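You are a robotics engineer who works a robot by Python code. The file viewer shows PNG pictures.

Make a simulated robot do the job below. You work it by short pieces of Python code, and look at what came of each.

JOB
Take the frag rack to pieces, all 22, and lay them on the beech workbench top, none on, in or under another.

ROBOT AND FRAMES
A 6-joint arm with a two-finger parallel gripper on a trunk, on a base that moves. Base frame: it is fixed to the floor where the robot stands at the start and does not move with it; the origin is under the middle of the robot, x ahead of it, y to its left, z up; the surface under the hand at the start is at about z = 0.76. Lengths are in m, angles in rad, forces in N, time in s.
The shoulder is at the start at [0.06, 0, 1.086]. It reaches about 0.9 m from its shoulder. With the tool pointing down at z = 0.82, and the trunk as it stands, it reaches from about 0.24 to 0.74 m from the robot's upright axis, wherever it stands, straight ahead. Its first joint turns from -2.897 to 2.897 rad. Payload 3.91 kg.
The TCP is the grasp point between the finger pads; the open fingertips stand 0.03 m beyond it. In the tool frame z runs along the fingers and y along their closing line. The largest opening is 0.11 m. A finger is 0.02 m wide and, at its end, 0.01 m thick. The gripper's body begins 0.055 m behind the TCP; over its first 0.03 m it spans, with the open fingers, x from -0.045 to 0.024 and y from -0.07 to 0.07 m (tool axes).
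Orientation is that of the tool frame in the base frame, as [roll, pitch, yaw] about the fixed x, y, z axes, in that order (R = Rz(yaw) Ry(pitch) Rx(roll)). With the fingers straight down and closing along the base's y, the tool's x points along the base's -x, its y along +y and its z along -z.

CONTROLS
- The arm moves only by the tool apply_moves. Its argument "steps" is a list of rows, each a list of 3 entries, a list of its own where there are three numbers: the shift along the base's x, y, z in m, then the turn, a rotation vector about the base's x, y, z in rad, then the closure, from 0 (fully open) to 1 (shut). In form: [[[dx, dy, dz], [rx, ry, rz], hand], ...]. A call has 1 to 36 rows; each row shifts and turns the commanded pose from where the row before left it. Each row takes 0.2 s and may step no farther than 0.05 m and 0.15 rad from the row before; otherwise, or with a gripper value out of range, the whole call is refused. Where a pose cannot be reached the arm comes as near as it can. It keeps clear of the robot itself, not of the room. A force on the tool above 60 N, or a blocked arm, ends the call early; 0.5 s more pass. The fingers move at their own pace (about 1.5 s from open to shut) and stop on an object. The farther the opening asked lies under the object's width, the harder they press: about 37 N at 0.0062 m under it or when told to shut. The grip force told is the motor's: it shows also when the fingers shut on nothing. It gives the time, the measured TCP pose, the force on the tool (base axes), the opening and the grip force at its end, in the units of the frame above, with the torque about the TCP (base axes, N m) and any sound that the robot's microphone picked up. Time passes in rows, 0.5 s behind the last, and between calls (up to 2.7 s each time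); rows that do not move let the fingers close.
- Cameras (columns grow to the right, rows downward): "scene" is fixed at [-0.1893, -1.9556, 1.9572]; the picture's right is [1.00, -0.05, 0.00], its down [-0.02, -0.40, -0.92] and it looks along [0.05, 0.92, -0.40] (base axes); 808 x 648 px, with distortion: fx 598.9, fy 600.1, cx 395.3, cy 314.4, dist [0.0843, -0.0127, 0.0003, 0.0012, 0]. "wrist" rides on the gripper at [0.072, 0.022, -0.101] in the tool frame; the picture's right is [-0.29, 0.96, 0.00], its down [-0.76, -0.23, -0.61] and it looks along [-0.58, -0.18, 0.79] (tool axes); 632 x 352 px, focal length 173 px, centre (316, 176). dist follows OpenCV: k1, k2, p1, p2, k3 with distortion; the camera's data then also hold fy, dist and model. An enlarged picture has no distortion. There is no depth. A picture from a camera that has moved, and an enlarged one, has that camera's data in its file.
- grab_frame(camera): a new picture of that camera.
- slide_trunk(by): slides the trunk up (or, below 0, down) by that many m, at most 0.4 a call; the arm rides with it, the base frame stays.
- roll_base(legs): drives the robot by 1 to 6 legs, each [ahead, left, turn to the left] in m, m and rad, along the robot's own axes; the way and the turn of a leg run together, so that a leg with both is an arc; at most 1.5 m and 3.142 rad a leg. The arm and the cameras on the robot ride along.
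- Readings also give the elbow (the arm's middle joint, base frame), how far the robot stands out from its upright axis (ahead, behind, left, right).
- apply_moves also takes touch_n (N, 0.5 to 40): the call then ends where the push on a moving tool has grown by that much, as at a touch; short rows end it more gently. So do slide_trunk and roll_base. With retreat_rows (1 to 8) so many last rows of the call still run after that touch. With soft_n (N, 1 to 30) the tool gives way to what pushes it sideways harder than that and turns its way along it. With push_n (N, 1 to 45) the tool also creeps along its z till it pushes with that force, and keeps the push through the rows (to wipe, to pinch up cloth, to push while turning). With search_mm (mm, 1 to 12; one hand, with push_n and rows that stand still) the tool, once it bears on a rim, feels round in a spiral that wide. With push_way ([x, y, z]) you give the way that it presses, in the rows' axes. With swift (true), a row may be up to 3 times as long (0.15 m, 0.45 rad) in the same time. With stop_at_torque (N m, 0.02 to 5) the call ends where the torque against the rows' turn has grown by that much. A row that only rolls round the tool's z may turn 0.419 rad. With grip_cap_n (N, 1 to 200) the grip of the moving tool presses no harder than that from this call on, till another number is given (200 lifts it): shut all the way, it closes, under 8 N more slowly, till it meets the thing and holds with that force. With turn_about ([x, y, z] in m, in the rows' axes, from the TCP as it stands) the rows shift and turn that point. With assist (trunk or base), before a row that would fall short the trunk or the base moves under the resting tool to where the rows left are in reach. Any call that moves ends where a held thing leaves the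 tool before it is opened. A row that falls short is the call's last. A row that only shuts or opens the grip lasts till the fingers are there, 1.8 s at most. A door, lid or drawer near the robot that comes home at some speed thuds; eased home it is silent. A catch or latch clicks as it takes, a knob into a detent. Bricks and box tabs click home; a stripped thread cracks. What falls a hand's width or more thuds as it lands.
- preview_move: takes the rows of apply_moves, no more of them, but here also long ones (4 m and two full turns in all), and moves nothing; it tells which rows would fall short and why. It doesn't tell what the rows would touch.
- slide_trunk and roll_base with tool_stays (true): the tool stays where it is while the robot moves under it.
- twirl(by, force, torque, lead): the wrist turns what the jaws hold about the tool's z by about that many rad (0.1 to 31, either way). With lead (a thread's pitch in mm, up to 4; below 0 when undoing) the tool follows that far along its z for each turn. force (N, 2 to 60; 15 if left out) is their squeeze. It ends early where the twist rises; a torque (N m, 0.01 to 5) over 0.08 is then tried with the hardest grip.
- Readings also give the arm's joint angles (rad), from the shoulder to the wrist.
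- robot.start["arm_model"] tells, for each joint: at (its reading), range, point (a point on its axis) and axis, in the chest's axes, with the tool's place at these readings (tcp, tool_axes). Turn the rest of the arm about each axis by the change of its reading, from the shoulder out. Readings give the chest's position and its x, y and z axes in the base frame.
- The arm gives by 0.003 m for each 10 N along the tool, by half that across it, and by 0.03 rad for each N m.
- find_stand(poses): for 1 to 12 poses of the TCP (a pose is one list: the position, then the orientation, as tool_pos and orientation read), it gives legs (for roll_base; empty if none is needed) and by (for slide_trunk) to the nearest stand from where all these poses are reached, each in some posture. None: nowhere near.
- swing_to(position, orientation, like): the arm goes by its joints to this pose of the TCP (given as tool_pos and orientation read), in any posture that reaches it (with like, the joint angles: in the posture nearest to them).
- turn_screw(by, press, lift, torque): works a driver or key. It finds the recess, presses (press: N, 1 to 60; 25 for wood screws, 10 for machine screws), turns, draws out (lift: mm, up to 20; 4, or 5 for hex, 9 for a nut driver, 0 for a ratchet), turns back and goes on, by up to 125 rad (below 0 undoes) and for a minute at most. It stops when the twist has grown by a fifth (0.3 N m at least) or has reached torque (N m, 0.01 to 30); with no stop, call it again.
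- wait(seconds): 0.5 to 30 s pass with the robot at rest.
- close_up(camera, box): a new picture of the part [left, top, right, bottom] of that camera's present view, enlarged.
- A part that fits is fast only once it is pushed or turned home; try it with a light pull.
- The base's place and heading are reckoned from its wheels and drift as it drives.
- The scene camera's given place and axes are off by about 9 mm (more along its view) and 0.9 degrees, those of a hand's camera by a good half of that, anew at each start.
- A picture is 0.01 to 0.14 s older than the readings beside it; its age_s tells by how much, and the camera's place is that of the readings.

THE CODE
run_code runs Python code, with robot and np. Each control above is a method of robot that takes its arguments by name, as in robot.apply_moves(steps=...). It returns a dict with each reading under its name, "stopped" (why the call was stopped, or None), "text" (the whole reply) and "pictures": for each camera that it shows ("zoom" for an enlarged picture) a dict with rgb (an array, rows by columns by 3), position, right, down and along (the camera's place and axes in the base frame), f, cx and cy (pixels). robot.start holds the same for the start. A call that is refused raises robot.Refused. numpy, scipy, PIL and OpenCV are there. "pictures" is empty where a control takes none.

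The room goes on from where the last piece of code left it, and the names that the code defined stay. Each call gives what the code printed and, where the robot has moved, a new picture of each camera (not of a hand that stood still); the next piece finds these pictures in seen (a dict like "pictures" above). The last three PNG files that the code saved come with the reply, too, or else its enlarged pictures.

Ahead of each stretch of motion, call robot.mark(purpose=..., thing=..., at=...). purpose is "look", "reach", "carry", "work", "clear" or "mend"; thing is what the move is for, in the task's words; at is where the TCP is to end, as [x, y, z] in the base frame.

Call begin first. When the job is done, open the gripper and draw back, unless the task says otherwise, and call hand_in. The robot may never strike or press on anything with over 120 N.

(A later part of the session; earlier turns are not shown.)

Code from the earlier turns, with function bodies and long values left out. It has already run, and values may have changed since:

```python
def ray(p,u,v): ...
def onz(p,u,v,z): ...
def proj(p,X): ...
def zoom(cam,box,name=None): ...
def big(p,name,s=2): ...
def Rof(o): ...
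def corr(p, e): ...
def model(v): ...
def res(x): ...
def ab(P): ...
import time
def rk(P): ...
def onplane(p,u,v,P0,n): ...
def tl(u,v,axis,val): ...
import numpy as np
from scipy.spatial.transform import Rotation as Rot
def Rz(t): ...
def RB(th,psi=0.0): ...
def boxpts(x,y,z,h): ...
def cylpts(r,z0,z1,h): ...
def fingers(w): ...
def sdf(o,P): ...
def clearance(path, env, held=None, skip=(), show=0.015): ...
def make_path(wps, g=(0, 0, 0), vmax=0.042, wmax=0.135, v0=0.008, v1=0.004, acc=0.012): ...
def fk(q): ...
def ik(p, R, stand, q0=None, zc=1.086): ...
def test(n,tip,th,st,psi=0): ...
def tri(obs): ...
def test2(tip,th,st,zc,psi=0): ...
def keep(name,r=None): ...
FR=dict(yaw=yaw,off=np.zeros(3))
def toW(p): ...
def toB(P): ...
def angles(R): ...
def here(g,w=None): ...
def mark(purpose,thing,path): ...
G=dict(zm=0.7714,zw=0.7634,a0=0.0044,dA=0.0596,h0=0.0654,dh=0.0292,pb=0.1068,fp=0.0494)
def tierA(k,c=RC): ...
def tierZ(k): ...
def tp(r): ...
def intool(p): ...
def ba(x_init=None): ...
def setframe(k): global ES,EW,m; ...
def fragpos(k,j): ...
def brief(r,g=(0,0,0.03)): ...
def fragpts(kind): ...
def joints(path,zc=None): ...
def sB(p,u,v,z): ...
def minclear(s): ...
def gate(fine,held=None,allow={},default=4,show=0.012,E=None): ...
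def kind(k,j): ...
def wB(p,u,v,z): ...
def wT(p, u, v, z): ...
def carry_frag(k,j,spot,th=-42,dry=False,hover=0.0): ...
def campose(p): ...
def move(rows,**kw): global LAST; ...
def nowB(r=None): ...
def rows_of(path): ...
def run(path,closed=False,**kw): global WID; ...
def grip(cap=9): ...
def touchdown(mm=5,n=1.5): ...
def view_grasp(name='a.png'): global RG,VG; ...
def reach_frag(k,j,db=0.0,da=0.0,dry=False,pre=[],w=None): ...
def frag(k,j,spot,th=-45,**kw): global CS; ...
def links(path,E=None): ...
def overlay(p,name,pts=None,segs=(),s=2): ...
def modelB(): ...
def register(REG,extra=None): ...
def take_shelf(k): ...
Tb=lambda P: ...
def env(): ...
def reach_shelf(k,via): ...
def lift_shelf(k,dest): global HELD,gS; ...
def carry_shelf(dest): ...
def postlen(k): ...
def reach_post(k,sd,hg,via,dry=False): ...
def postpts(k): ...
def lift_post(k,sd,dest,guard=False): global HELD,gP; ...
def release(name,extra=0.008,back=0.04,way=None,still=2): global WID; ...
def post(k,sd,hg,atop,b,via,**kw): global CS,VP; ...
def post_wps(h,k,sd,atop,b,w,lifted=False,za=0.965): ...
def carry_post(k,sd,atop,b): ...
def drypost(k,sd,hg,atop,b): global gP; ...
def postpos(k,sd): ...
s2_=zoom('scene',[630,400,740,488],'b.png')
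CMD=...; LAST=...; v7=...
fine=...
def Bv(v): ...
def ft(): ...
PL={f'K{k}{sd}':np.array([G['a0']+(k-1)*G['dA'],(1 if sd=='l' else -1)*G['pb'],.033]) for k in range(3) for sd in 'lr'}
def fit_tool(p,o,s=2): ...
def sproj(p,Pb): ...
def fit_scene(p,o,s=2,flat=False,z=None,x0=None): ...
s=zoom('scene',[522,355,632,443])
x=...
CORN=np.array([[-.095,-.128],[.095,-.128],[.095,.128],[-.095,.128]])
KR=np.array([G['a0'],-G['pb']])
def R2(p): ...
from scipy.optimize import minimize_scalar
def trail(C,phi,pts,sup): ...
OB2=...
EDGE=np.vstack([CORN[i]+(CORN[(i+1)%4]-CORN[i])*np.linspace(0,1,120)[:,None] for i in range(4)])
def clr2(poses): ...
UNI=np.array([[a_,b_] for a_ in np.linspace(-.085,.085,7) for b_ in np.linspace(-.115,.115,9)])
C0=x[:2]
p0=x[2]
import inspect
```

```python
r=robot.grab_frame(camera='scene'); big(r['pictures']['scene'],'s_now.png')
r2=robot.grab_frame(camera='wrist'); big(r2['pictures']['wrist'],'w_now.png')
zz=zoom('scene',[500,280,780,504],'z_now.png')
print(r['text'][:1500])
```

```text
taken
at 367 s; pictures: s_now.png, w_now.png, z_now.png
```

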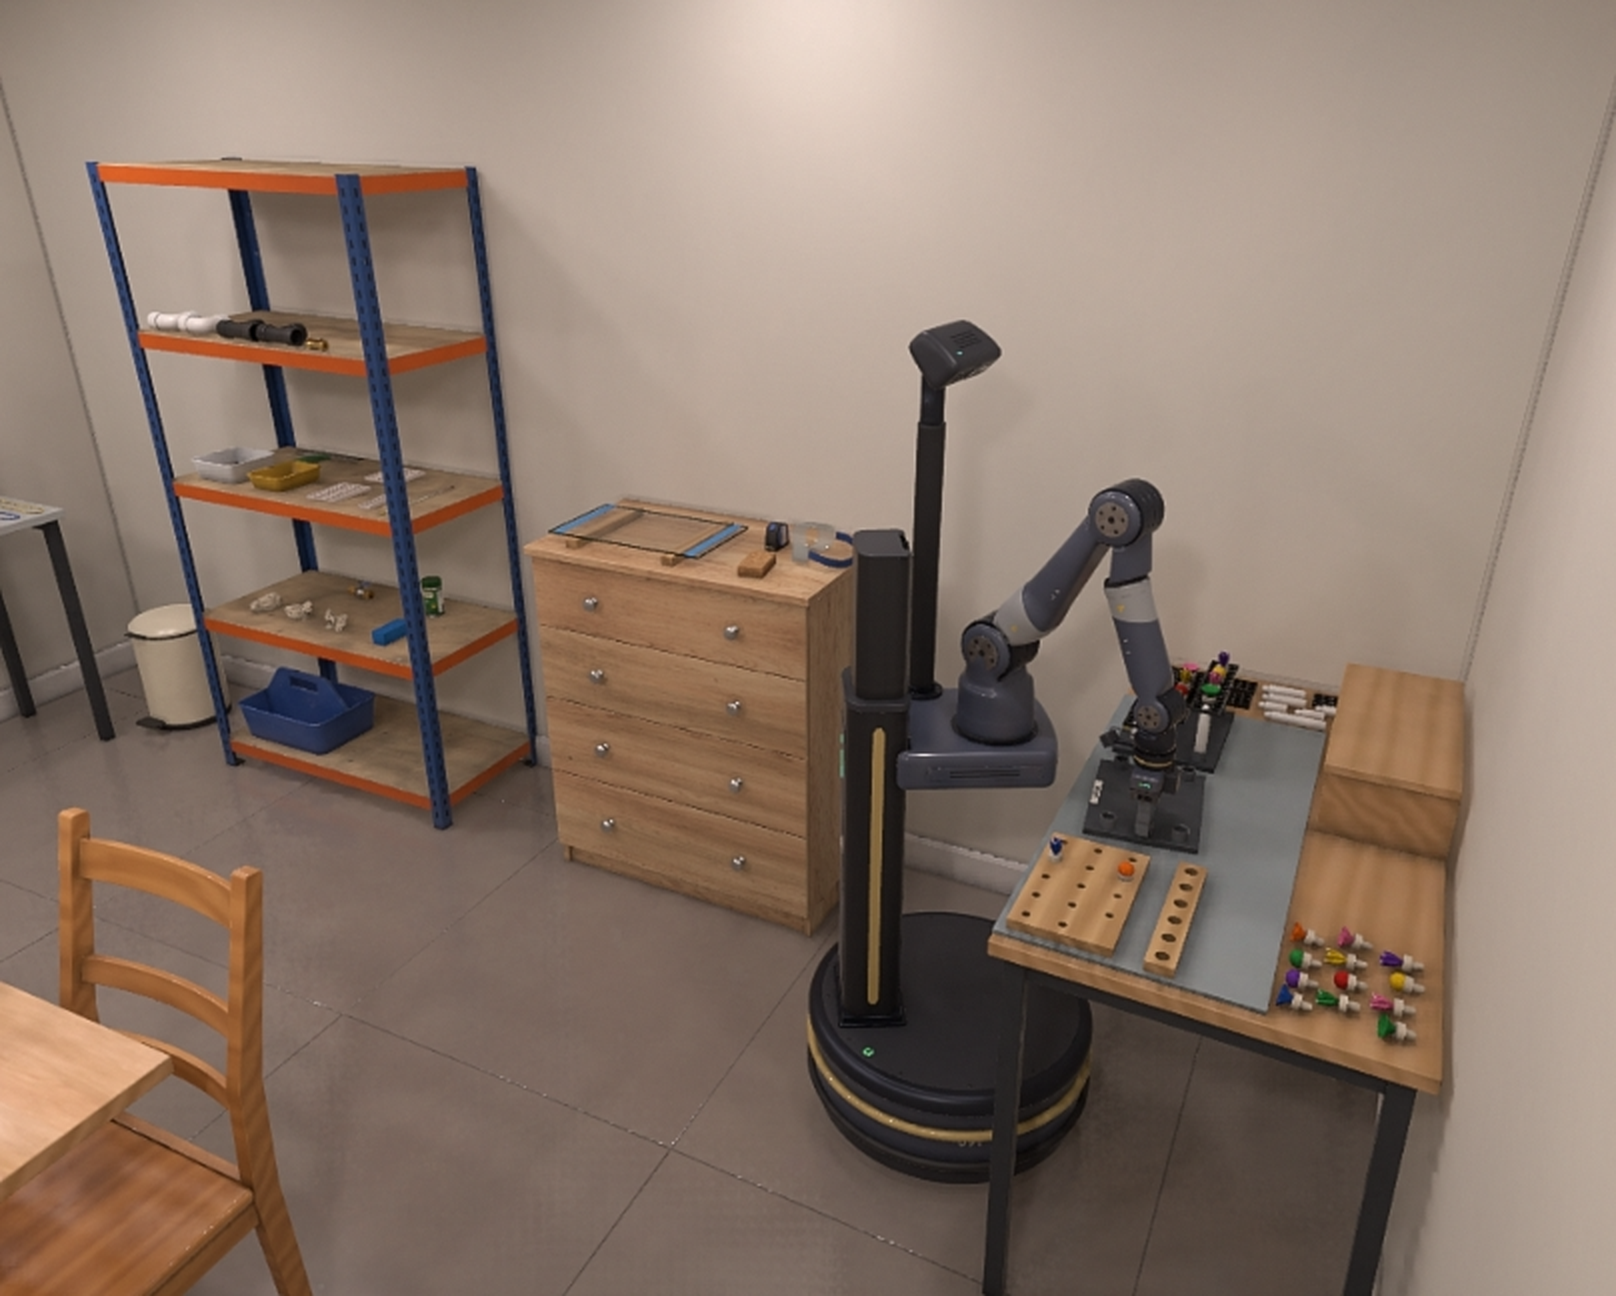

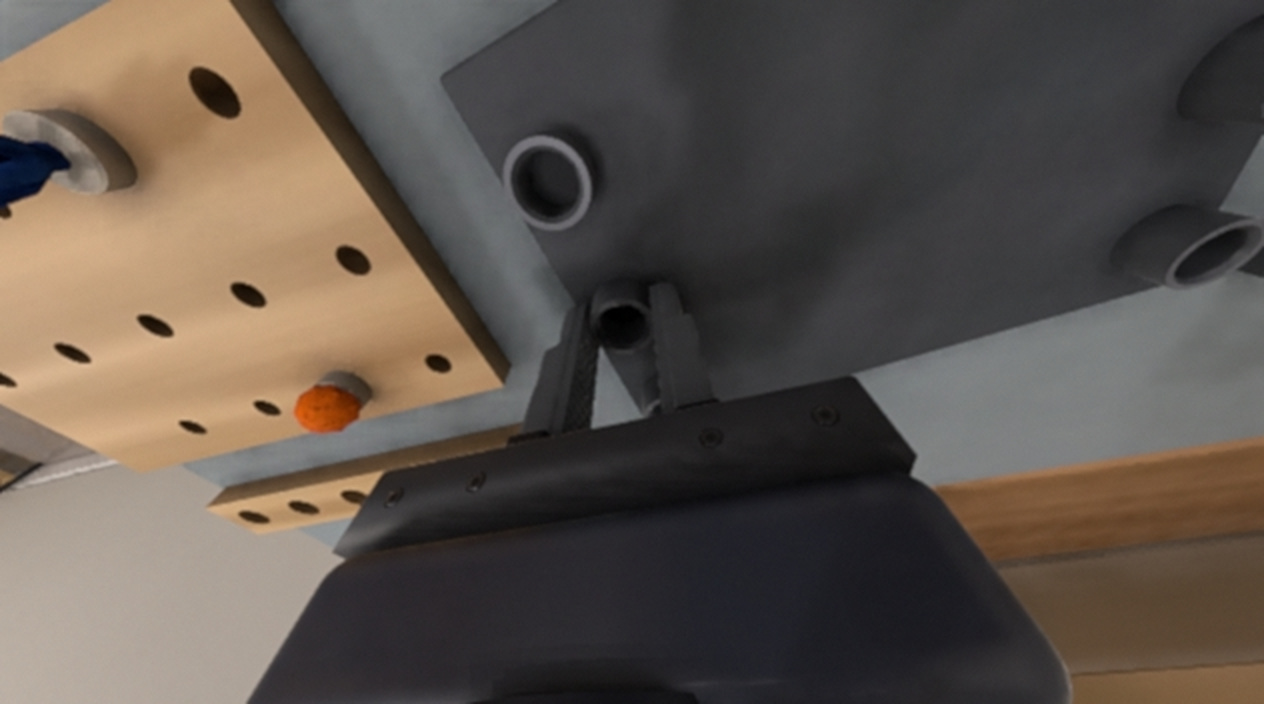

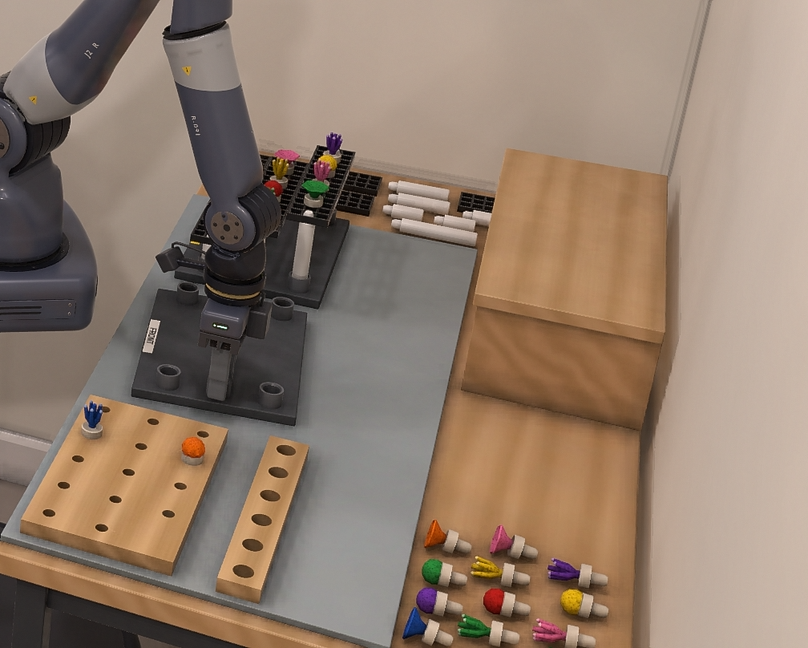

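```python
robot.mark(purpose='carry',thing='base plate of the frag rack',at=[round(float(v),4) for v in toW(np.array([0.569,0.069,0.8146]))])
Z=Rz(FR['yaw'])
st=[(0,0,-.0012),(0.001,0,-.0012),(0.004,0,0),(0.008,0,0),(0.010,0,0),(0.009,0,0),(0.006,0,0),(0.002,0,0)]
rows=[[list(map(float,Z@np.array(s))),[0,0,0],1.0] for s in st]
move(rows); ft(); print(nowB(LAST)); print(LAST['text'])
big(LAST['pictures']['wrist'],'w_a.png'); zz=zoom('scene',[522,355,632,443],'z_a.png'); big(zz,'z_a2.png') if False else None
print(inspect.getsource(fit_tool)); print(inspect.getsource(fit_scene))
```

```text
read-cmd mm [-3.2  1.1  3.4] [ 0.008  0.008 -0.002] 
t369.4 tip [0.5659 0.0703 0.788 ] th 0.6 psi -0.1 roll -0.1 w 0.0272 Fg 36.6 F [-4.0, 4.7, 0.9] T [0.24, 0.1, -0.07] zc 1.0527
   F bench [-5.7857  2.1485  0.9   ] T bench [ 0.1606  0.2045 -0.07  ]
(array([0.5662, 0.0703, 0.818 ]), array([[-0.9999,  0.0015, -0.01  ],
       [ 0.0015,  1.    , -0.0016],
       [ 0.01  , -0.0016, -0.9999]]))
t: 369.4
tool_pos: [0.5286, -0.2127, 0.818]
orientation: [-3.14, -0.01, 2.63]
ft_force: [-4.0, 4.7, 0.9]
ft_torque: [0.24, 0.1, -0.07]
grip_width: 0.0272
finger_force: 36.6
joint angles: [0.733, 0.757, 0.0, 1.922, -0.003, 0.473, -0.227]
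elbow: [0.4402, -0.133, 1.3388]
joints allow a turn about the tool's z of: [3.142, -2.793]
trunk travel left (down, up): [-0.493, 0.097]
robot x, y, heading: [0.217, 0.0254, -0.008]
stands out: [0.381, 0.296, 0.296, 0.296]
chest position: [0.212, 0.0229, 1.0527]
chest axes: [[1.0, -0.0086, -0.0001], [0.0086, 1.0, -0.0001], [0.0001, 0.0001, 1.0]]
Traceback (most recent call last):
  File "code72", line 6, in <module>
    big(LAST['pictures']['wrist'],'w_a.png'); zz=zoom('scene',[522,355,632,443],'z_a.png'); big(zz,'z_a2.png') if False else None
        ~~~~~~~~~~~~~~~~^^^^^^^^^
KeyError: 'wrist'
at 369 s; pictures: scene, wrist
```

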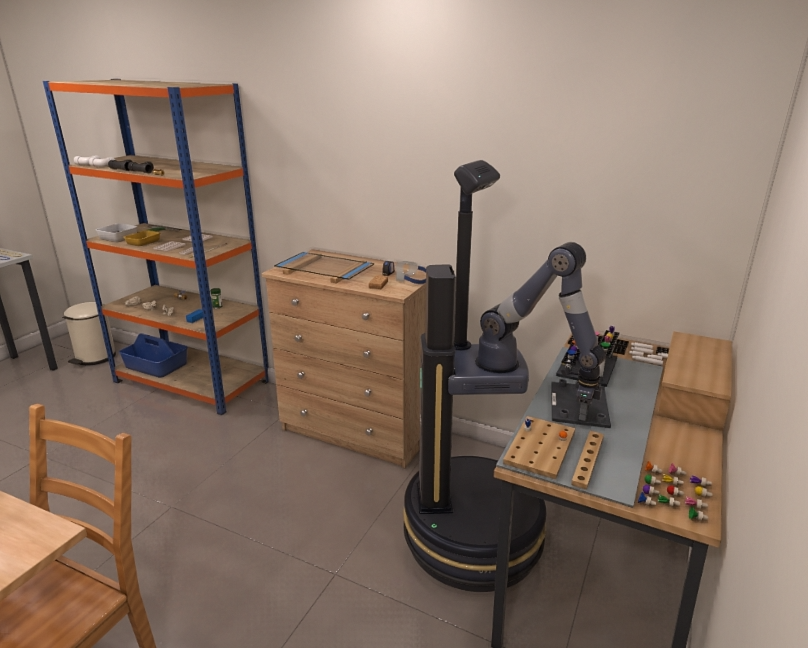

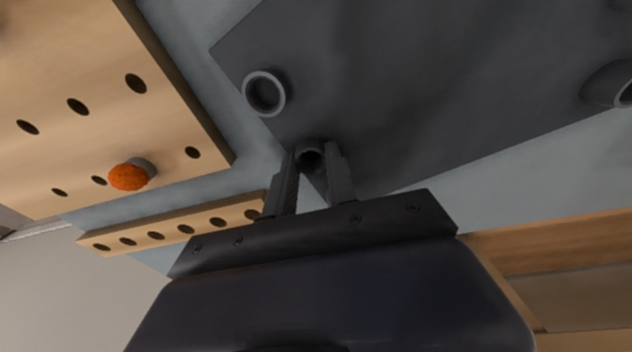

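```python
wv=robot.grab_frame(camera='wrist')['pictures']['wrist']; big(wv,'w_a.png')
zs=zoom('scene',[530,360,640,448],'z_a.png'); big(zs,'z_a.png')
zw_=zoom('wrist',[250,110,390,200],'z_b.png')
```

```text
at 369 s; pictures: w_a.png, z_a.png, z_b.png
```

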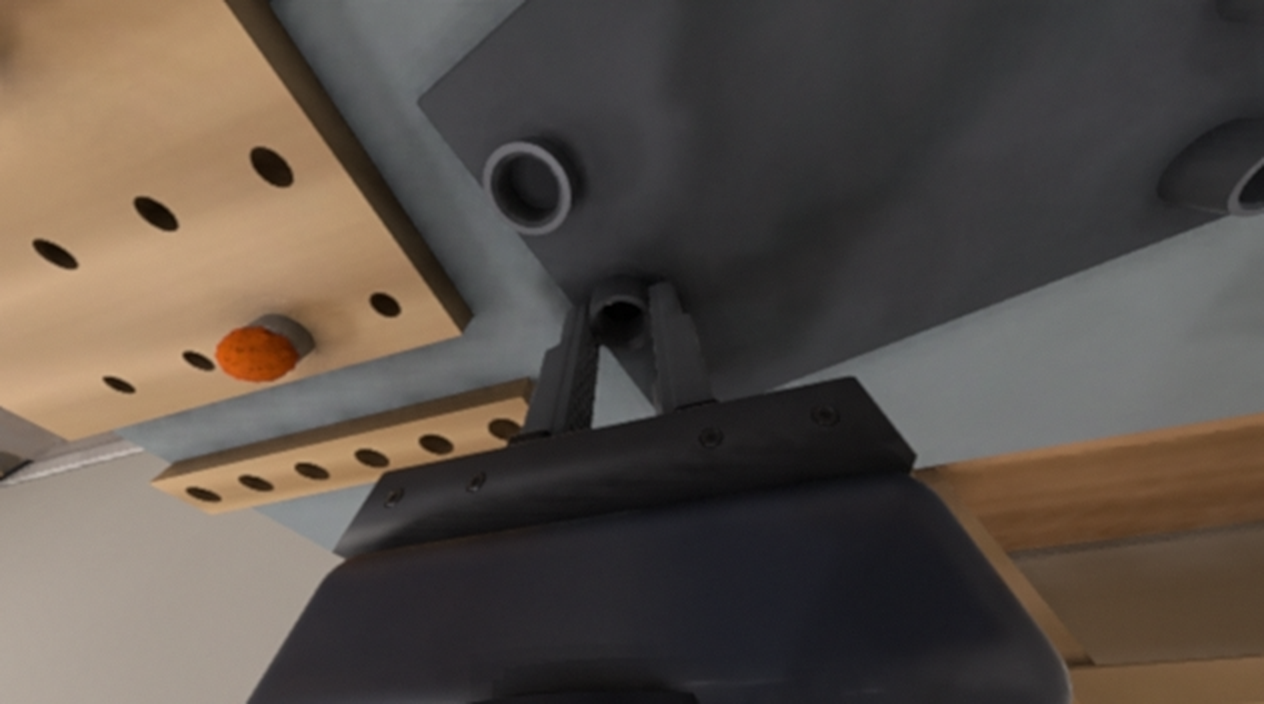

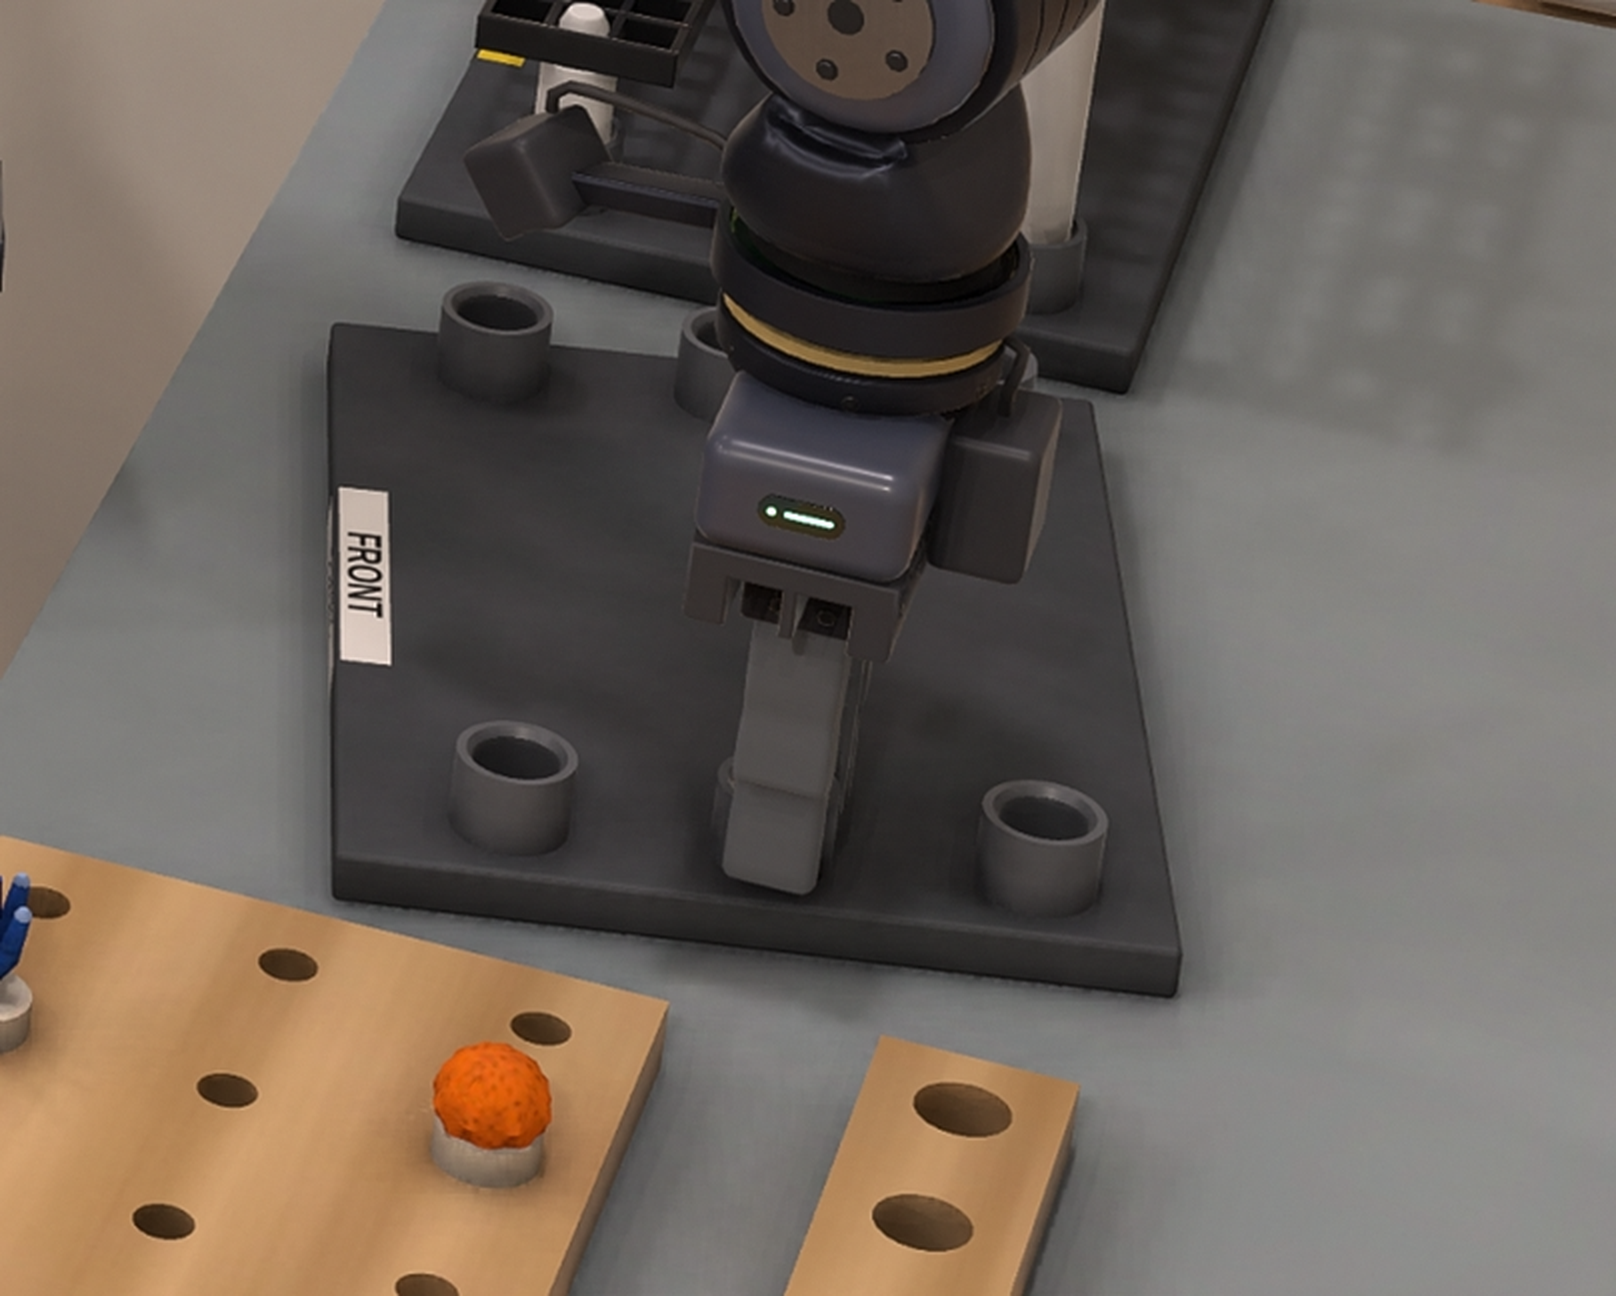

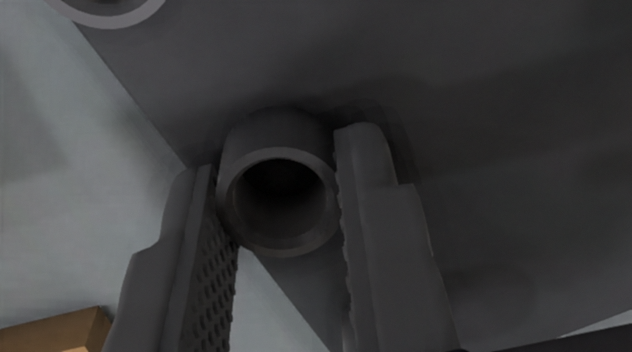

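```python
x,PP=fit_scene(zs,{'K0r':(516,752),'K2r':(1044,812),'K0l':(496,307),'Pfrb':(335,897),'Pfrt':(335,857),'Pbrb':(1177,997),'Pbrt':(1181,953),'Pflt':(332,323),'Pblt':(1092,402)},flat=True,z=G['zm'],x0=[.54,.17,.25])
fit_tool(wv,{'K0r':(527,188),'K1r':(620,317),'Pfrt':(418,101),'K2l':(1275,178)})
for nm,sup in (('corn',CORN),('uni',UNI)):
    T_=trail((0.5107,0.1756),np.radians(6.7),[(0.5277+.0345,0.070)],sup); print(nm,T_[-1][0],np.degrees(T_[-1][1]))
print('strip top corners',sB(zs,1079/2,1084/2,0.79),sB(zs,881/2,1037/2,0.79),'board',sB(zs,668/2,1002/2,.79))
print(env()['strip'] if 'strip' in env() else list(env()))
```

```text
centre [0.533  0.1741] yaw 13.7  K1r [0.563  0.0705 0.803 ] res 2.2
socket top rel. tip [-0.0019 -0.0016  0.0062] rot deg [ 1.7201  1.2732 13.5934] res [-0.1  1.3 -0.8  0.6  0.8 -1.3 -0.  -0.4]
corn [0.5326 0.1737] 13.512415043554496
uni [0.5266 0.1719] 16.844270033933256
strip top corners [ 0.6449 -0.0057  0.79  ] [ 0.6017 -0.0061  0.79  ] board [ 0.5557 -0.0127  0.79  ]
('b', (0.6, -0.28, np.float64(0.7699904418155363)), (0.645, 0.003, np.float64(0.7899904418155363)))
at 369 s; pictures: none, as the robot has not moved
```

```python
for nm in ('rd1','RD2','RD3','RD4'):
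    r_=globals()[nm]
    try: print(nm,r_['ft_force'],r_['ft_torque'])
    except Exception as e: print(nm,type(r_))
print('strip top fl',wB(wv,531/2,396/2,.79),'bottom',wB(wv,533/2,378/2,.77),'board top',wB(wv,463/2,333/2,.79),'bottom',wB(wv,472/2,314/2,.77))
print('plate corner',wB(wv,418/2,101/2,.782),PP['Pfrt'])
zA=zoom('scene',[630,400,740,488]); big(zA,'z_a.png')
zB=zoom('scene',[630,440,740,528]); big(zB,'z_b.png')
zC=zoom('wrist',[420,190,632,352],'z_c.png')
print(FR)
```

```text
rd1 <class 'dict'>
RD2 [0.0, -0.8, 0.5] [-0.01, 0.0, 0.02]
RD3 [-0.7, -1.1, 0.5] [-0.04, -0.02, 0.01]
RD4 [-0.6, 0.7, -0.2] [0.02, 0.01, -0.01]
strip top fl [0.601  0.0083 0.79  ] bottom [0.6043 0.003  0.77  ] board top [ 0.5552 -0.0035  0.79  ] bottom [ 0.5558 -0.0074  0.77  ]
plate corner [0.474  0.0284 0.782 ] [0.4711 0.0272 0.782 ]
{'yaw': np.float64(-0.5101254591993631), 'off': array([0.0001, 0.0024, 0.    ])}
at 369 s; pictures: z_a.png, z_b.png, z_c.png
```

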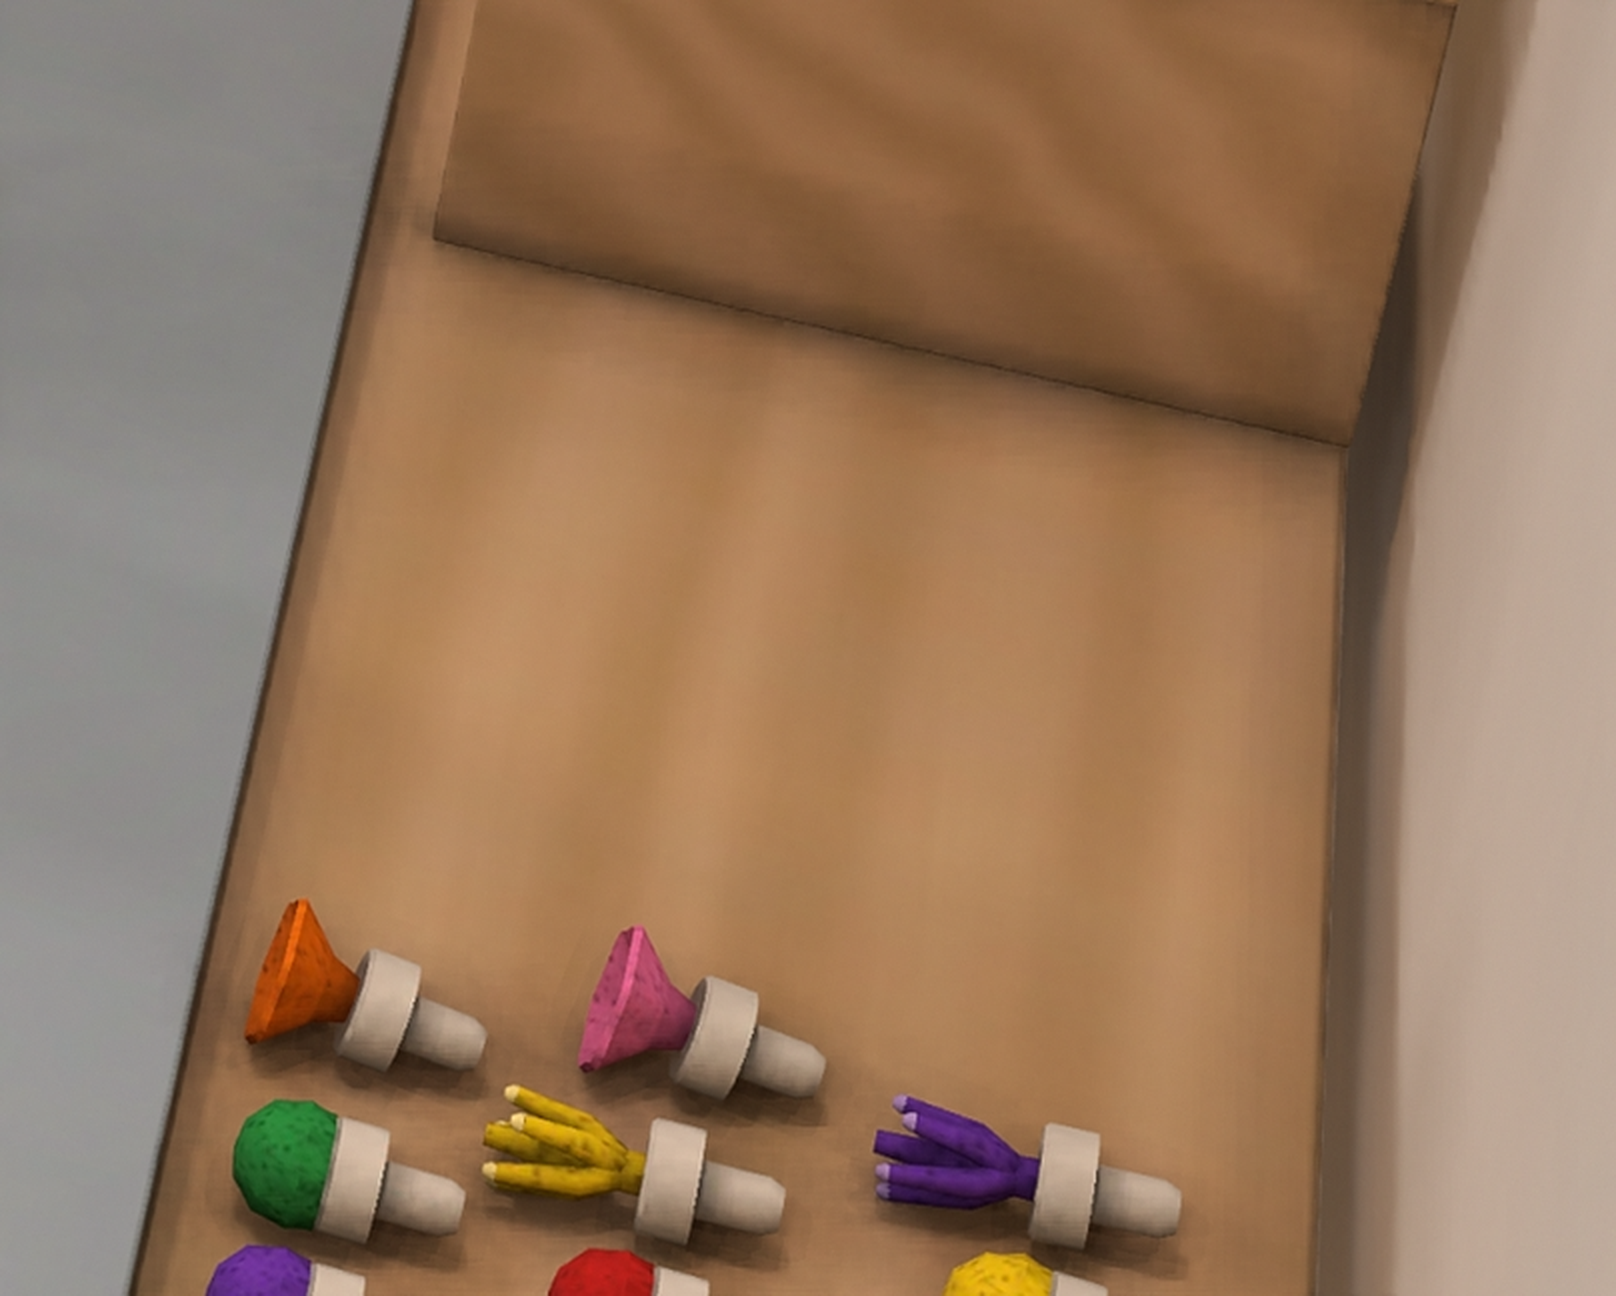

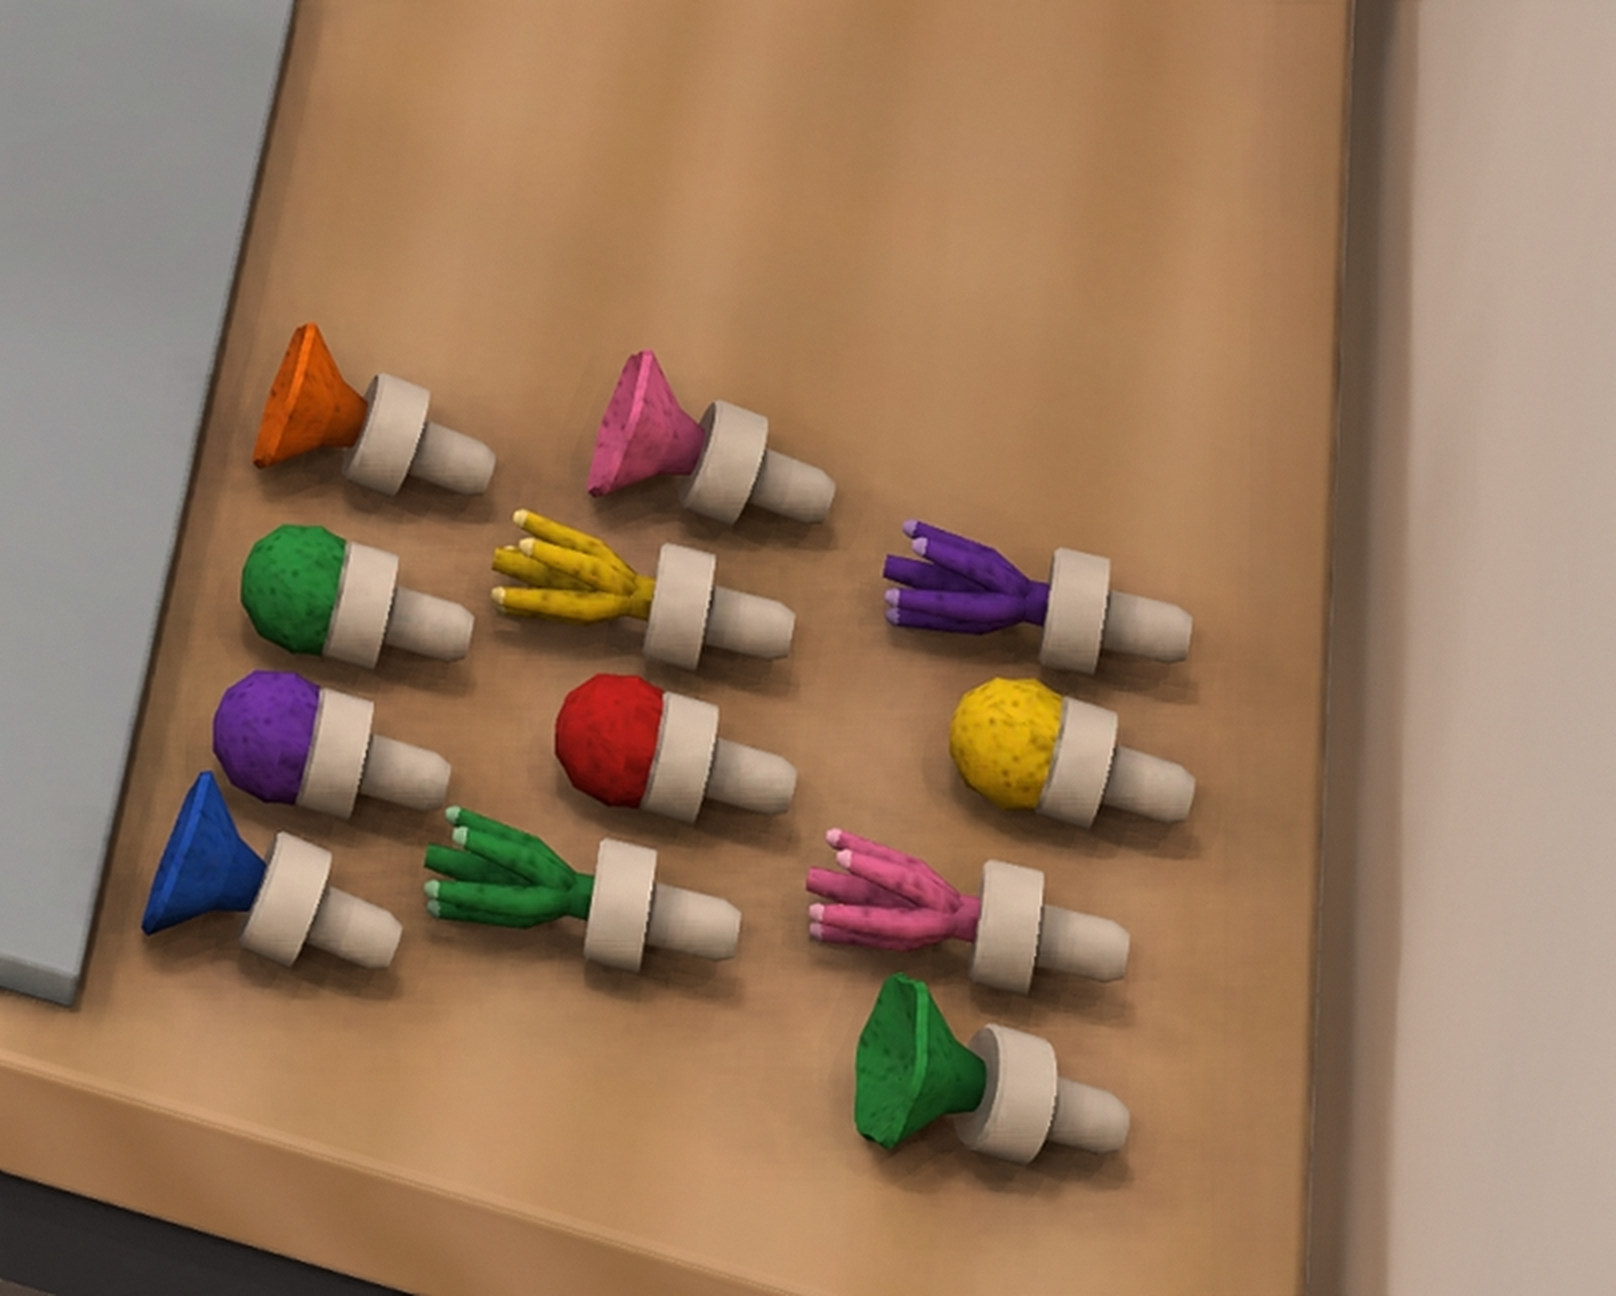

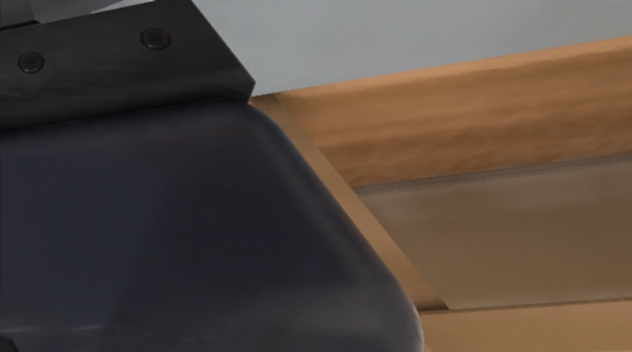

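```python
print('riser corner',sB(zA,434/2,239/2,.76),'back',sB(zA,1347/2,446/2,.76))
print('mat edge',sB(zA,352/2,280/2,.77),sB(zA,133/2,1280/2,.77),sB(zB,75/2,978/2,.77),sB(zB,73/2,1005/2,.76))
print('back edge',sB(zA,1335/2,800/2,.76),sB(zB,1303/2,1200/2,.76))
for nm,uv,zz_ in (('or disc',(277,972),.776),('or plug',(380,1010),.772),('or peg',(480,1042),.766),('pk disc',(612,1000),.776),('pk plug',(718,1037),.772),('pk peg',(820,1070),.766),('pu plug',(1066,1187),.772),('pu tip',(900,1103),.782)):
    print(nm,sB(zA,uv[0]/2,uv[1]/2,zz_))
HX,HY=.095,.128
def polyd(C,p,P):
    q=np.abs((np.array(P)-C)@R2(p))-[HX,HY]; return np.linalg.norm(np.maximum(q,0),axis=1)+np.minimum(q.max(1),0)
CN=np.array([[HX,HY],[HX,-HY],[-HX,HY],[-HX,-HY]])
OB3={'strip':((0.6,-0.28),(0.646,0.003)),'board':((0.393,-0.27),(0.556,-0.004)),'riser':((0.788,0.240),(0.98,0.7)),'sample':((0.41,0.353),(0.602,0.61)),
     'orange':((0.783,-0.112),(0.793,-0.076)),'orange2':((0.793,-0.112),(0.815,-0.082)),'pink':((0.845,-0.09),(0.856,-0.054)),'pink2':((0.856,-0.09),(0.877,-0.060))}
def clr3(poses):
    b={}
    for n,(lo,hi) in OB3.items():
        lo,hi=np.array(lo),np.array(hi); V=np.array([lo,hi,[lo[0],hi[1]],[hi[0],lo[1]]]); d=1
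        for C,p in poses:
            P=CN@R2(p).T+C; q=np.abs(P-(lo+hi)/2)-(hi-lo)/2
            d=min(d,(np.linalg.norm(np.maximum(q,0),axis=1)+np.minimum(q.max(1),0)).min(),polyd(C,p,V).min())
        b[n]=d
    return b
def trail2(C,phi,pts,L=.29,step=.006):
    out=[(np.array(C),phi)]; K=np.array(C)+R2(phi)@KR
    for P in pts:
        P=np.array(P); n=max(1,int(np.linalg.norm(P-K)/step)); d=(P-K)/n
        for i in range(n):
            phi+=(d@[np.cos(phi),np.sin(phi)])/L; K=K+d; out.append((K-R2(phi)@KR,phi))
    return out
def pusharc(C,phi,segs,step=.006):
    out=[]; C=np.array(C)
    for s,k in segs:
        n=max(1,int(s/step))
        for i in range(n):
            pm=phi-k*s/n/2; C=C+s/n*np.array([np.cos(pm),np.sin(pm)]); phi-=k*s/n; out.append((C,phi))
    return out
from scipy.optimize import minimize
C0,p0=np.array([0.534,0.174]),np.radians(13.7)
def simP(x,L=.29):
    A=trail2(C0,p0,x[:6].reshape(3,2),L); B=pusharc(*A[-1],[(x[6],x[8]),(x[7],x[9])]); return A,B
def cost(x,kmax):
    A,B=simP(x); c=clr3(A+B); C,p=B[-1]; fr=(CN@R2(p).T+C)[:,0]
    return -min(c.values())+3*max(0,0.779-fr.min())+3*max(0,fr.max()-0.984)+.05*sum(max(0,k-kmax)+max(0,-k) for k in x[8:10])
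t0=time.time()
for kmax in (5.0,6.5):
    best=None
    for x0_ in ([.70,.085,.745,.06,.80,-.01,.08,.07,5,4],[.68,.08,.76,.06,.81,0.0,.10,.05,5,3]):
        r_=minimize(cost,np.array(x0_,float),args=(kmax,),method='Nelder-Mead',options=dict(maxfev=500,initial_simplex=np.vstack([x0_,x0_+np.diag([.01]*8+[-.4,.5])])))
        if best is None or r_.fun<best.fun: best=r_
    A,B=simP(best.x); print(kmax,round(best.fun,4),best.x.round(3),'mid',A[-1][0],np.degrees(A[-1][1]).round(1),'end',B[-1][0],np.degrees(B[-1][1]).round(1),{n:round(1000*v) for n,v in clr3(A+B).items()},time.time()-t0)
```

```text
riser corner [0.7871 0.242  0.76  ] back [0.9838 0.2396 0.76  ]
mat edge [0.7717 0.1977 0.77  ] [ 0.7717 -0.2047  0.77  ] [ 0.7707 -0.2942  0.77  ] [ 0.7711 -0.2895  0.76  ]
back edge [0.9839 0.0895 0.76  ] [ 0.9825 -0.2454  0.76  ]
or disc [ 0.7861 -0.0966  0.776 ]
or plug [ 0.8066 -0.0949  0.772 ]
or peg [ 0.8263 -0.0884  0.766 ]
pk disc [ 0.8492 -0.0763  0.776 ]
pk plug [ 0.87   -0.0741  0.772 ]
pk peg [ 0.8899 -0.0678  0.766 ]
pu plug [ 0.9362 -0.0955  0.772 ]
pu tip [ 0.9039 -0.0957  0.782 ]
5.0 -0.0049 [ 0.665  0.082  0.786  0.098  0.802 -0.03   0.096  0.067  4.935  2.362] mid [0.7334 0.053 ] 37.0 end [0.8873 0.0969] 0.8 {'strip': 5, 'board': 19, 'riser': 5, 'sample': 24, 'orange': 5, 'orange2': 16, 'pink': 19, 'pink2': 26} 48.68032693862915
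6.5 -0.0059 [ 0.661  0.095  0.769  0.135  0.801 -0.031  0.128  0.027  4.795  2.452] mid [0.7344 0.0539] 35.6 end [0.8814 0.0922] -3.4 {'strip': 6, 'board': 28, 'riser': 6, 'sample': 11, 'orange': 6, 'orange2': 17, 'pink': 18, 'pink2': 24} 91.1562066078186
at 369 s; pictures: none, as the robot has not moved
```

```python
OB3.update({'orange':((0.783,-0.114),(0.790,-0.079)),'orange2':((0.790,-0.112),(0.813,-0.082)),'pink':((0.846,-0.094),(0.853,-0.058)),'pink2':((0.853,-0.09),(0.877,-0.061)),'riser':((0.787,0.2405),(0.98,0.7))})
def clr3(poses):
    C=np.array([c for c,p in poses]); p=np.array([p for c,p in poses]); cs,sn=np.cos(p)[:,None],np.sin(p)[:,None]
    X=C[:,:1]+cs*CN[:,0]-sn*CN[:,1]; Y=C[:,1:]+sn*CN[:,0]+cs*CN[:,1]; b={}
    sd_=lambda qx,qy: (np.hypot(np.maximum(qx,0),np.maximum(qy,0))+np.minimum(np.maximum(qx,qy),0)).min()
    for n,(lo,hi) in OB3.items():
        d1=sd_(np.abs(X-(lo[0]+hi[0])/2)-(hi[0]-lo[0])/2,np.abs(Y-(lo[1]+hi[1])/2)-(hi[1]-lo[1])/2)
        vx=np.array([lo[0],hi[0],lo[0],hi[0]])-C[:,:1]; vy=np.array([lo[1],hi[1],hi[1],lo[1]])-C[:,1:]
        b[n]=min(d1,sd_(np.abs(cs*vx+sn*vy)-HX,np.abs(-sn*vx+cs*vy)-HY))
    return b
mm=lambda b:{n:round(1000*v) for n,v in b.items()}
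def supports(C,phi):
    P=(CN[[0,2,3,1]]@R2(phi).T+C); V=[]
    for i in range(4):
        A,B=P[i],P[(i+1)%4]
        if A[0]<=.772: V.append(A)
        if (A[0]-.772)*(B[0]-.772)<0: V.append(A+(B-A)*(.772-A[0])/(B[0]-A[0]))
    if C[0]>.772:
        V=[v for v in V if v[0]>.7719]; mx=P[:,0].max(); V+=[q for q in P if q[0]>mx-.004]
    V=np.array(V); act=np.ones(len(V),bool)
    for it in range(4):
        M=np.c_[np.ones(len(V)),V-C][act]; w=np.zeros(len(V)); w[act]=np.linalg.pinv(M.T)@[1,0,0]
        if w.min()>=-1e-9 or act.sum()<=3: break
        act[np.argmin(w)]=False
    w=np.maximum(w,0); return V,w/w.sum()
def trail3(C,phi,pts,step=.005):
    out=[(np.array(C),phi)]; K=np.array(C)+R2(phi)@KR; ws=np.linspace(-8,8,321)
    for P in pts:
        P=np.array(P); n=max(1,int(np.ceil(np.linalg.norm(P-K)/step))); d=(P-K)/n; l=np.linalg.norm(d)
        for i in range(n):
            V,w=supports(K-R2(phi)@KR,phi); r=V-K
            D=(np.hypot(d[0]/l-ws[:,None]*r[:,1],d[1]/l+ws[:,None]*r[:,0])*w).sum(1); j=np.clip(D.argmin(),1,319)
            den=D[j-1]-2*D[j]+D[j+1]; phi+=l*(ws[j]+(.05*.5*(D[j-1]-D[j+1])/den if den>1e-12 else 0)); K=K+d; out.append((K-R2(phi)@KR,phi))
    return out
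def needd(C,phi,k):
    V,w=supports(C,phi); r=(V-C)@R2(phi); v=np.c_[1+k*r[:,1],-k*r[:,0]]; f=v/np.linalg.norm(v,axis=1)[:,None]*w[:,None]
    F=f.sum(0); M=(r[:,0]*f[:,1]-r[:,1]*f[:,0]).sum(); return -(M+HX*F[1])/F[0],F[1]/F[0],np.linalg.norm(F)
def simQ(x):
    A=trail3(C0,p0,x[:6].reshape(3,2),.008); C,p=A[-1]; k1=x[7]; s1=x[6]
    B=pusharc(C,p,[(s1,k1)]); C,p=B[-1]; s2=max(.005,(0.873-C[0])/np.cos(p/2)); B+=pusharc(C,p,[(s2,p/s2)]); return A,B,s2,p/s2
def cost(x,kmax):
    A,B,s2,k2=simQ(x); c=clr3(A+B); v=np.array(list(c.values()))
    return np.log(np.exp(-v/.002).sum())*.002+.05*sum(max(0,k-kmax)+max(0,-k) for k in (x[7],k2))
t0=time.time(); RES={}
for kmax in (5.0,6.0,7.0):
    x0_=np.array([.67,.09,.77,.11,.80,-.025,.09,kmax-.2])
    for rep in range(2):
        r_=minimize(cost,x0_,args=(kmax,),method='Nelder-Mead',options=dict(maxfev=450,initial_simplex=np.vstack([x0_,x0_+np.diag([.012]*7+[-.4])]))); x0_=r_.x
    RES[kmax]=x0_; A,B,s2,k2=simQ(x0_)
    print(kmax,x0_.round(3),'s2,k2',round(s2,3),round(k2,1),'maxphi',np.degrees(max(p for c,p in A)).round(1),'mid',A[-1][0],np.degrees(A[-1][1]).round(1),'end',B[-1][0],mm(clr3(A)),mm(clr3(B)),round(time.time()-t0))
    print('   d needed',[tuple(np.round(needd(c,p,x0_[7] if i<int(x0_[6]/.006) else k2),2).tolist()) for i,(c,p) in enumerate(B)][::3])
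```

```text
5.0 [ 0.677  0.101  0.79   0.122  0.801 -0.031  0.08   4.999] s2,k2 0.065 3.2 maxphi 58.2 mid [0.7357 0.0551] 34.6 end [0.8729 0.0929] {'strip': 8, 'board': 29, 'riser': 9, 'sample': 10, 'orange': 9, 'orange2': 16, 'pink': 28, 'pink2': 34} {'strip': 15, 'board': 94, 'riser': 9, 'sample': 183, 'orange': 10, 'orange2': 17, 'pink': 21, 'pink2': 25} 9
   d needed [(0.04, 0.24, 0.88), (0.03, 0.27, 0.88), (0.01, 0.23, 0.92), (0.04, 0.12, 0.87), (0.06, 0.01, 0.84), (0.03, -0.05, 0.95), (0.04, -0.09, 0.95), (0.05, -0.13, 0.94)]
6.0 [ 0.674  0.099  0.786  0.123  0.802 -0.028  0.078  6.   ] s2,k2 0.066 2.2 maxphi 58.1 mid [0.7358 0.0572] 35.3 end [0.8729 0.0908] {'strip': 10, 'board': 28, 'riser': 10, 'sample': 11, 'orange': 10, 'orange2': 17, 'pink': 30, 'pink2': 36} {'strip': 16, 'board': 95, 'riser': 10, 'sample': 180, 'orange': 12, 'orange2': 18, 'pink': 20, 'pink2': 23} 20
   d needed [(0.06, 0.37, 0.8), (0.05, 0.41, 0.81), (0.02, 0.38, 0.86), (0.05, 0.21, 0.79), (0.09, 0.03, 0.74), (0.02, -0.03, 0.98), (0.02, -0.04, 0.98), (0.02, -0.02, 0.97)]
7.0 [ 0.668  0.096  0.783  0.124  0.803 -0.026  0.088  7.   ] s2,k2 0.055 0.2 maxphi 58.1 mid [0.7358 0.0587] 35.8 end [0.873  0.0861] {'strip': 10, 'board': 27, 'riser': 11, 'sample': 13, 'orange': 11, 'orange2': 18, 'pink': 31, 'pink2': 38} {'strip': 17, 'board': 96, 'riser': 11, 'sample': 177, 'orange': 13, 'orange2': 19, 'pink': 16, 'pink2': 19} 31
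   d needed [(0.1, 0.54, 0.69), (0.09, 0.61, 0.71), (0.05, 0.56, 0.74), (0.09, 0.28, 0.66), (0.15, -0.01, 0.61), (0.0, 0.0, 1.0), (0.0, 0.0, 1.0), (0.0, -0.0, 1.0)]
at 369 s; pictures: none, as the robot has not moved
```

```python
from scipy.interpolate import CubicSpline
def curve(pts,n=120):
    pts=np.array(pts,float); s=np.r_[0,np.cumsum(np.linalg.norm(np.diff(pts,axis=0),axis=1))]
    return CubicSpline(s,pts,bc_type='natural')(np.linspace(0,s[-1],n))
def profile(Ltot,vmax=.012,acc=.004):
    for n in range(2,200):
        v=np.minimum(np.minimum(acc*(np.arange(n)+.8),acc*(n-np.arange(n)-.4)),vmax)
        if v.sum()>=Ltot: return np.r_[0,np.cumsum(v)]*Ltot/v.sum()
def envP():
    E=env(); return {n:o for n,o in E.items() if not (n=='plate' or n.startswith('K'))}
def pullplan(C,phi,pts,vmax=.012,gain=1.0):
    K0=np.array(C)+R2(phi)@KR; P=curve([K0]+list(pts)); T=trail3(C,phi,P[1:])
    K=np.array([c+R2(p)@KR for c,p in T]); ph=np.array([p for c,p in T]); s=np.r_[0,np.cumsum(np.linalg.norm(np.diff(K,axis=0),axis=1))]
    u=profile(s[-1],vmax); Q=np.c_[np.interp(u,s,K[:,0]),np.interp(u,s,K[:,1]),np.interp(u,s,ph)]; D=np.diff(Q,axis=0); D[:,2]*=gain
    rows=[[list(map(float,Rz(FR['yaw'])@[d[0],d[1],0])),[0,0,float(d[2])],1.0] for d in D]
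    print('plate end',T[-1][0],np.degrees(T[-1][1]).round(1),'max',np.degrees(ph.max()).round(1),mm(clr3(T)),len(rows),'rows')
    return rows,T
def poses_of(rows,w):
    p,R=nowB(); out=[(p.copy(),R.copy(),w)]; Zt=Rz(FR['yaw']).T
    for x in rows:
        p=p+Zt@x[0]; R=Rot.from_rotvec(Zt@x[1]).as_matrix()@R; out.append((p.copy(),R.copy(),w))
    return out
print([n for n in envP()])
rows,T=pullplan(C0,p0,[(0.62,0.078),(0.675,0.095),(0.705,0.104)])
ps=poses_of(rows,0.029); print(type(fine),type(fine[0]),len(fine[0]),[np.shape(v) for v in fine[0]])
gate(ps,E=envP(),show=0.03); joints(ps)
pv=robot.preview_move(steps=rows); print(pv['text'])
```

```text
['wood', 'mat', 'board', 'strip', 'spare1', 'spare2', 'riser', 'wallB', 'wallL', 'smpplate', 'smpS0', 'smpP0r', 'smpP0rpeg', 'smpK0r', 'smpP0l', 'smpP0lpeg', 'smpK0l', 'smpF00', 'smpF00rim', 'smpF01', 'smpF02', 'smpF02rim', 'smpF03', 'smpS1', 'smpP1r', 'smpP1rpeg', 'smpK1r', 'smpP1l', 'smpP1lpeg', 'smpK1l', 'smpF10', 'smpF11', 'smpF12', 'smpF13', 'smpF13rim', 'smpS2', 'smpP2r', 'smpP2rpeg', 'smpK2r', 'smpP2l', 'smpP2lpeg', 'smpK2l', 'smpF20', 'smpF20rim', 'smpF21', 'smpF22', 'smpF23', 'L20', 'L21', 'L22', 'L23', 'L10', 'L11', 'L12', 'L13', 'L00', 'L01', 'L02', 'L03', 'LS2', 'LS1', 'self', 'LS0', 'LP2l', 'LP2r', 'LP1l', 'LP1r', 'LP0l', 'LP0r']
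plate end [0.6273 0.1789] 43.7 max 43.7 {'strip': 16, 'board': 21, 'riser': 63, 'sample': 16, 'orange': 166, 'orange2': 173, 'pink': 194, 'pink2': 201} 15 rows
<class 'list'> <class 'tuple'> 3 [(3,), (3, 3), ()]
  clear: fing/mat 15@0, fing/wood 25@0
every row is in reach
at 369 s; pictures: scene, wrist
```

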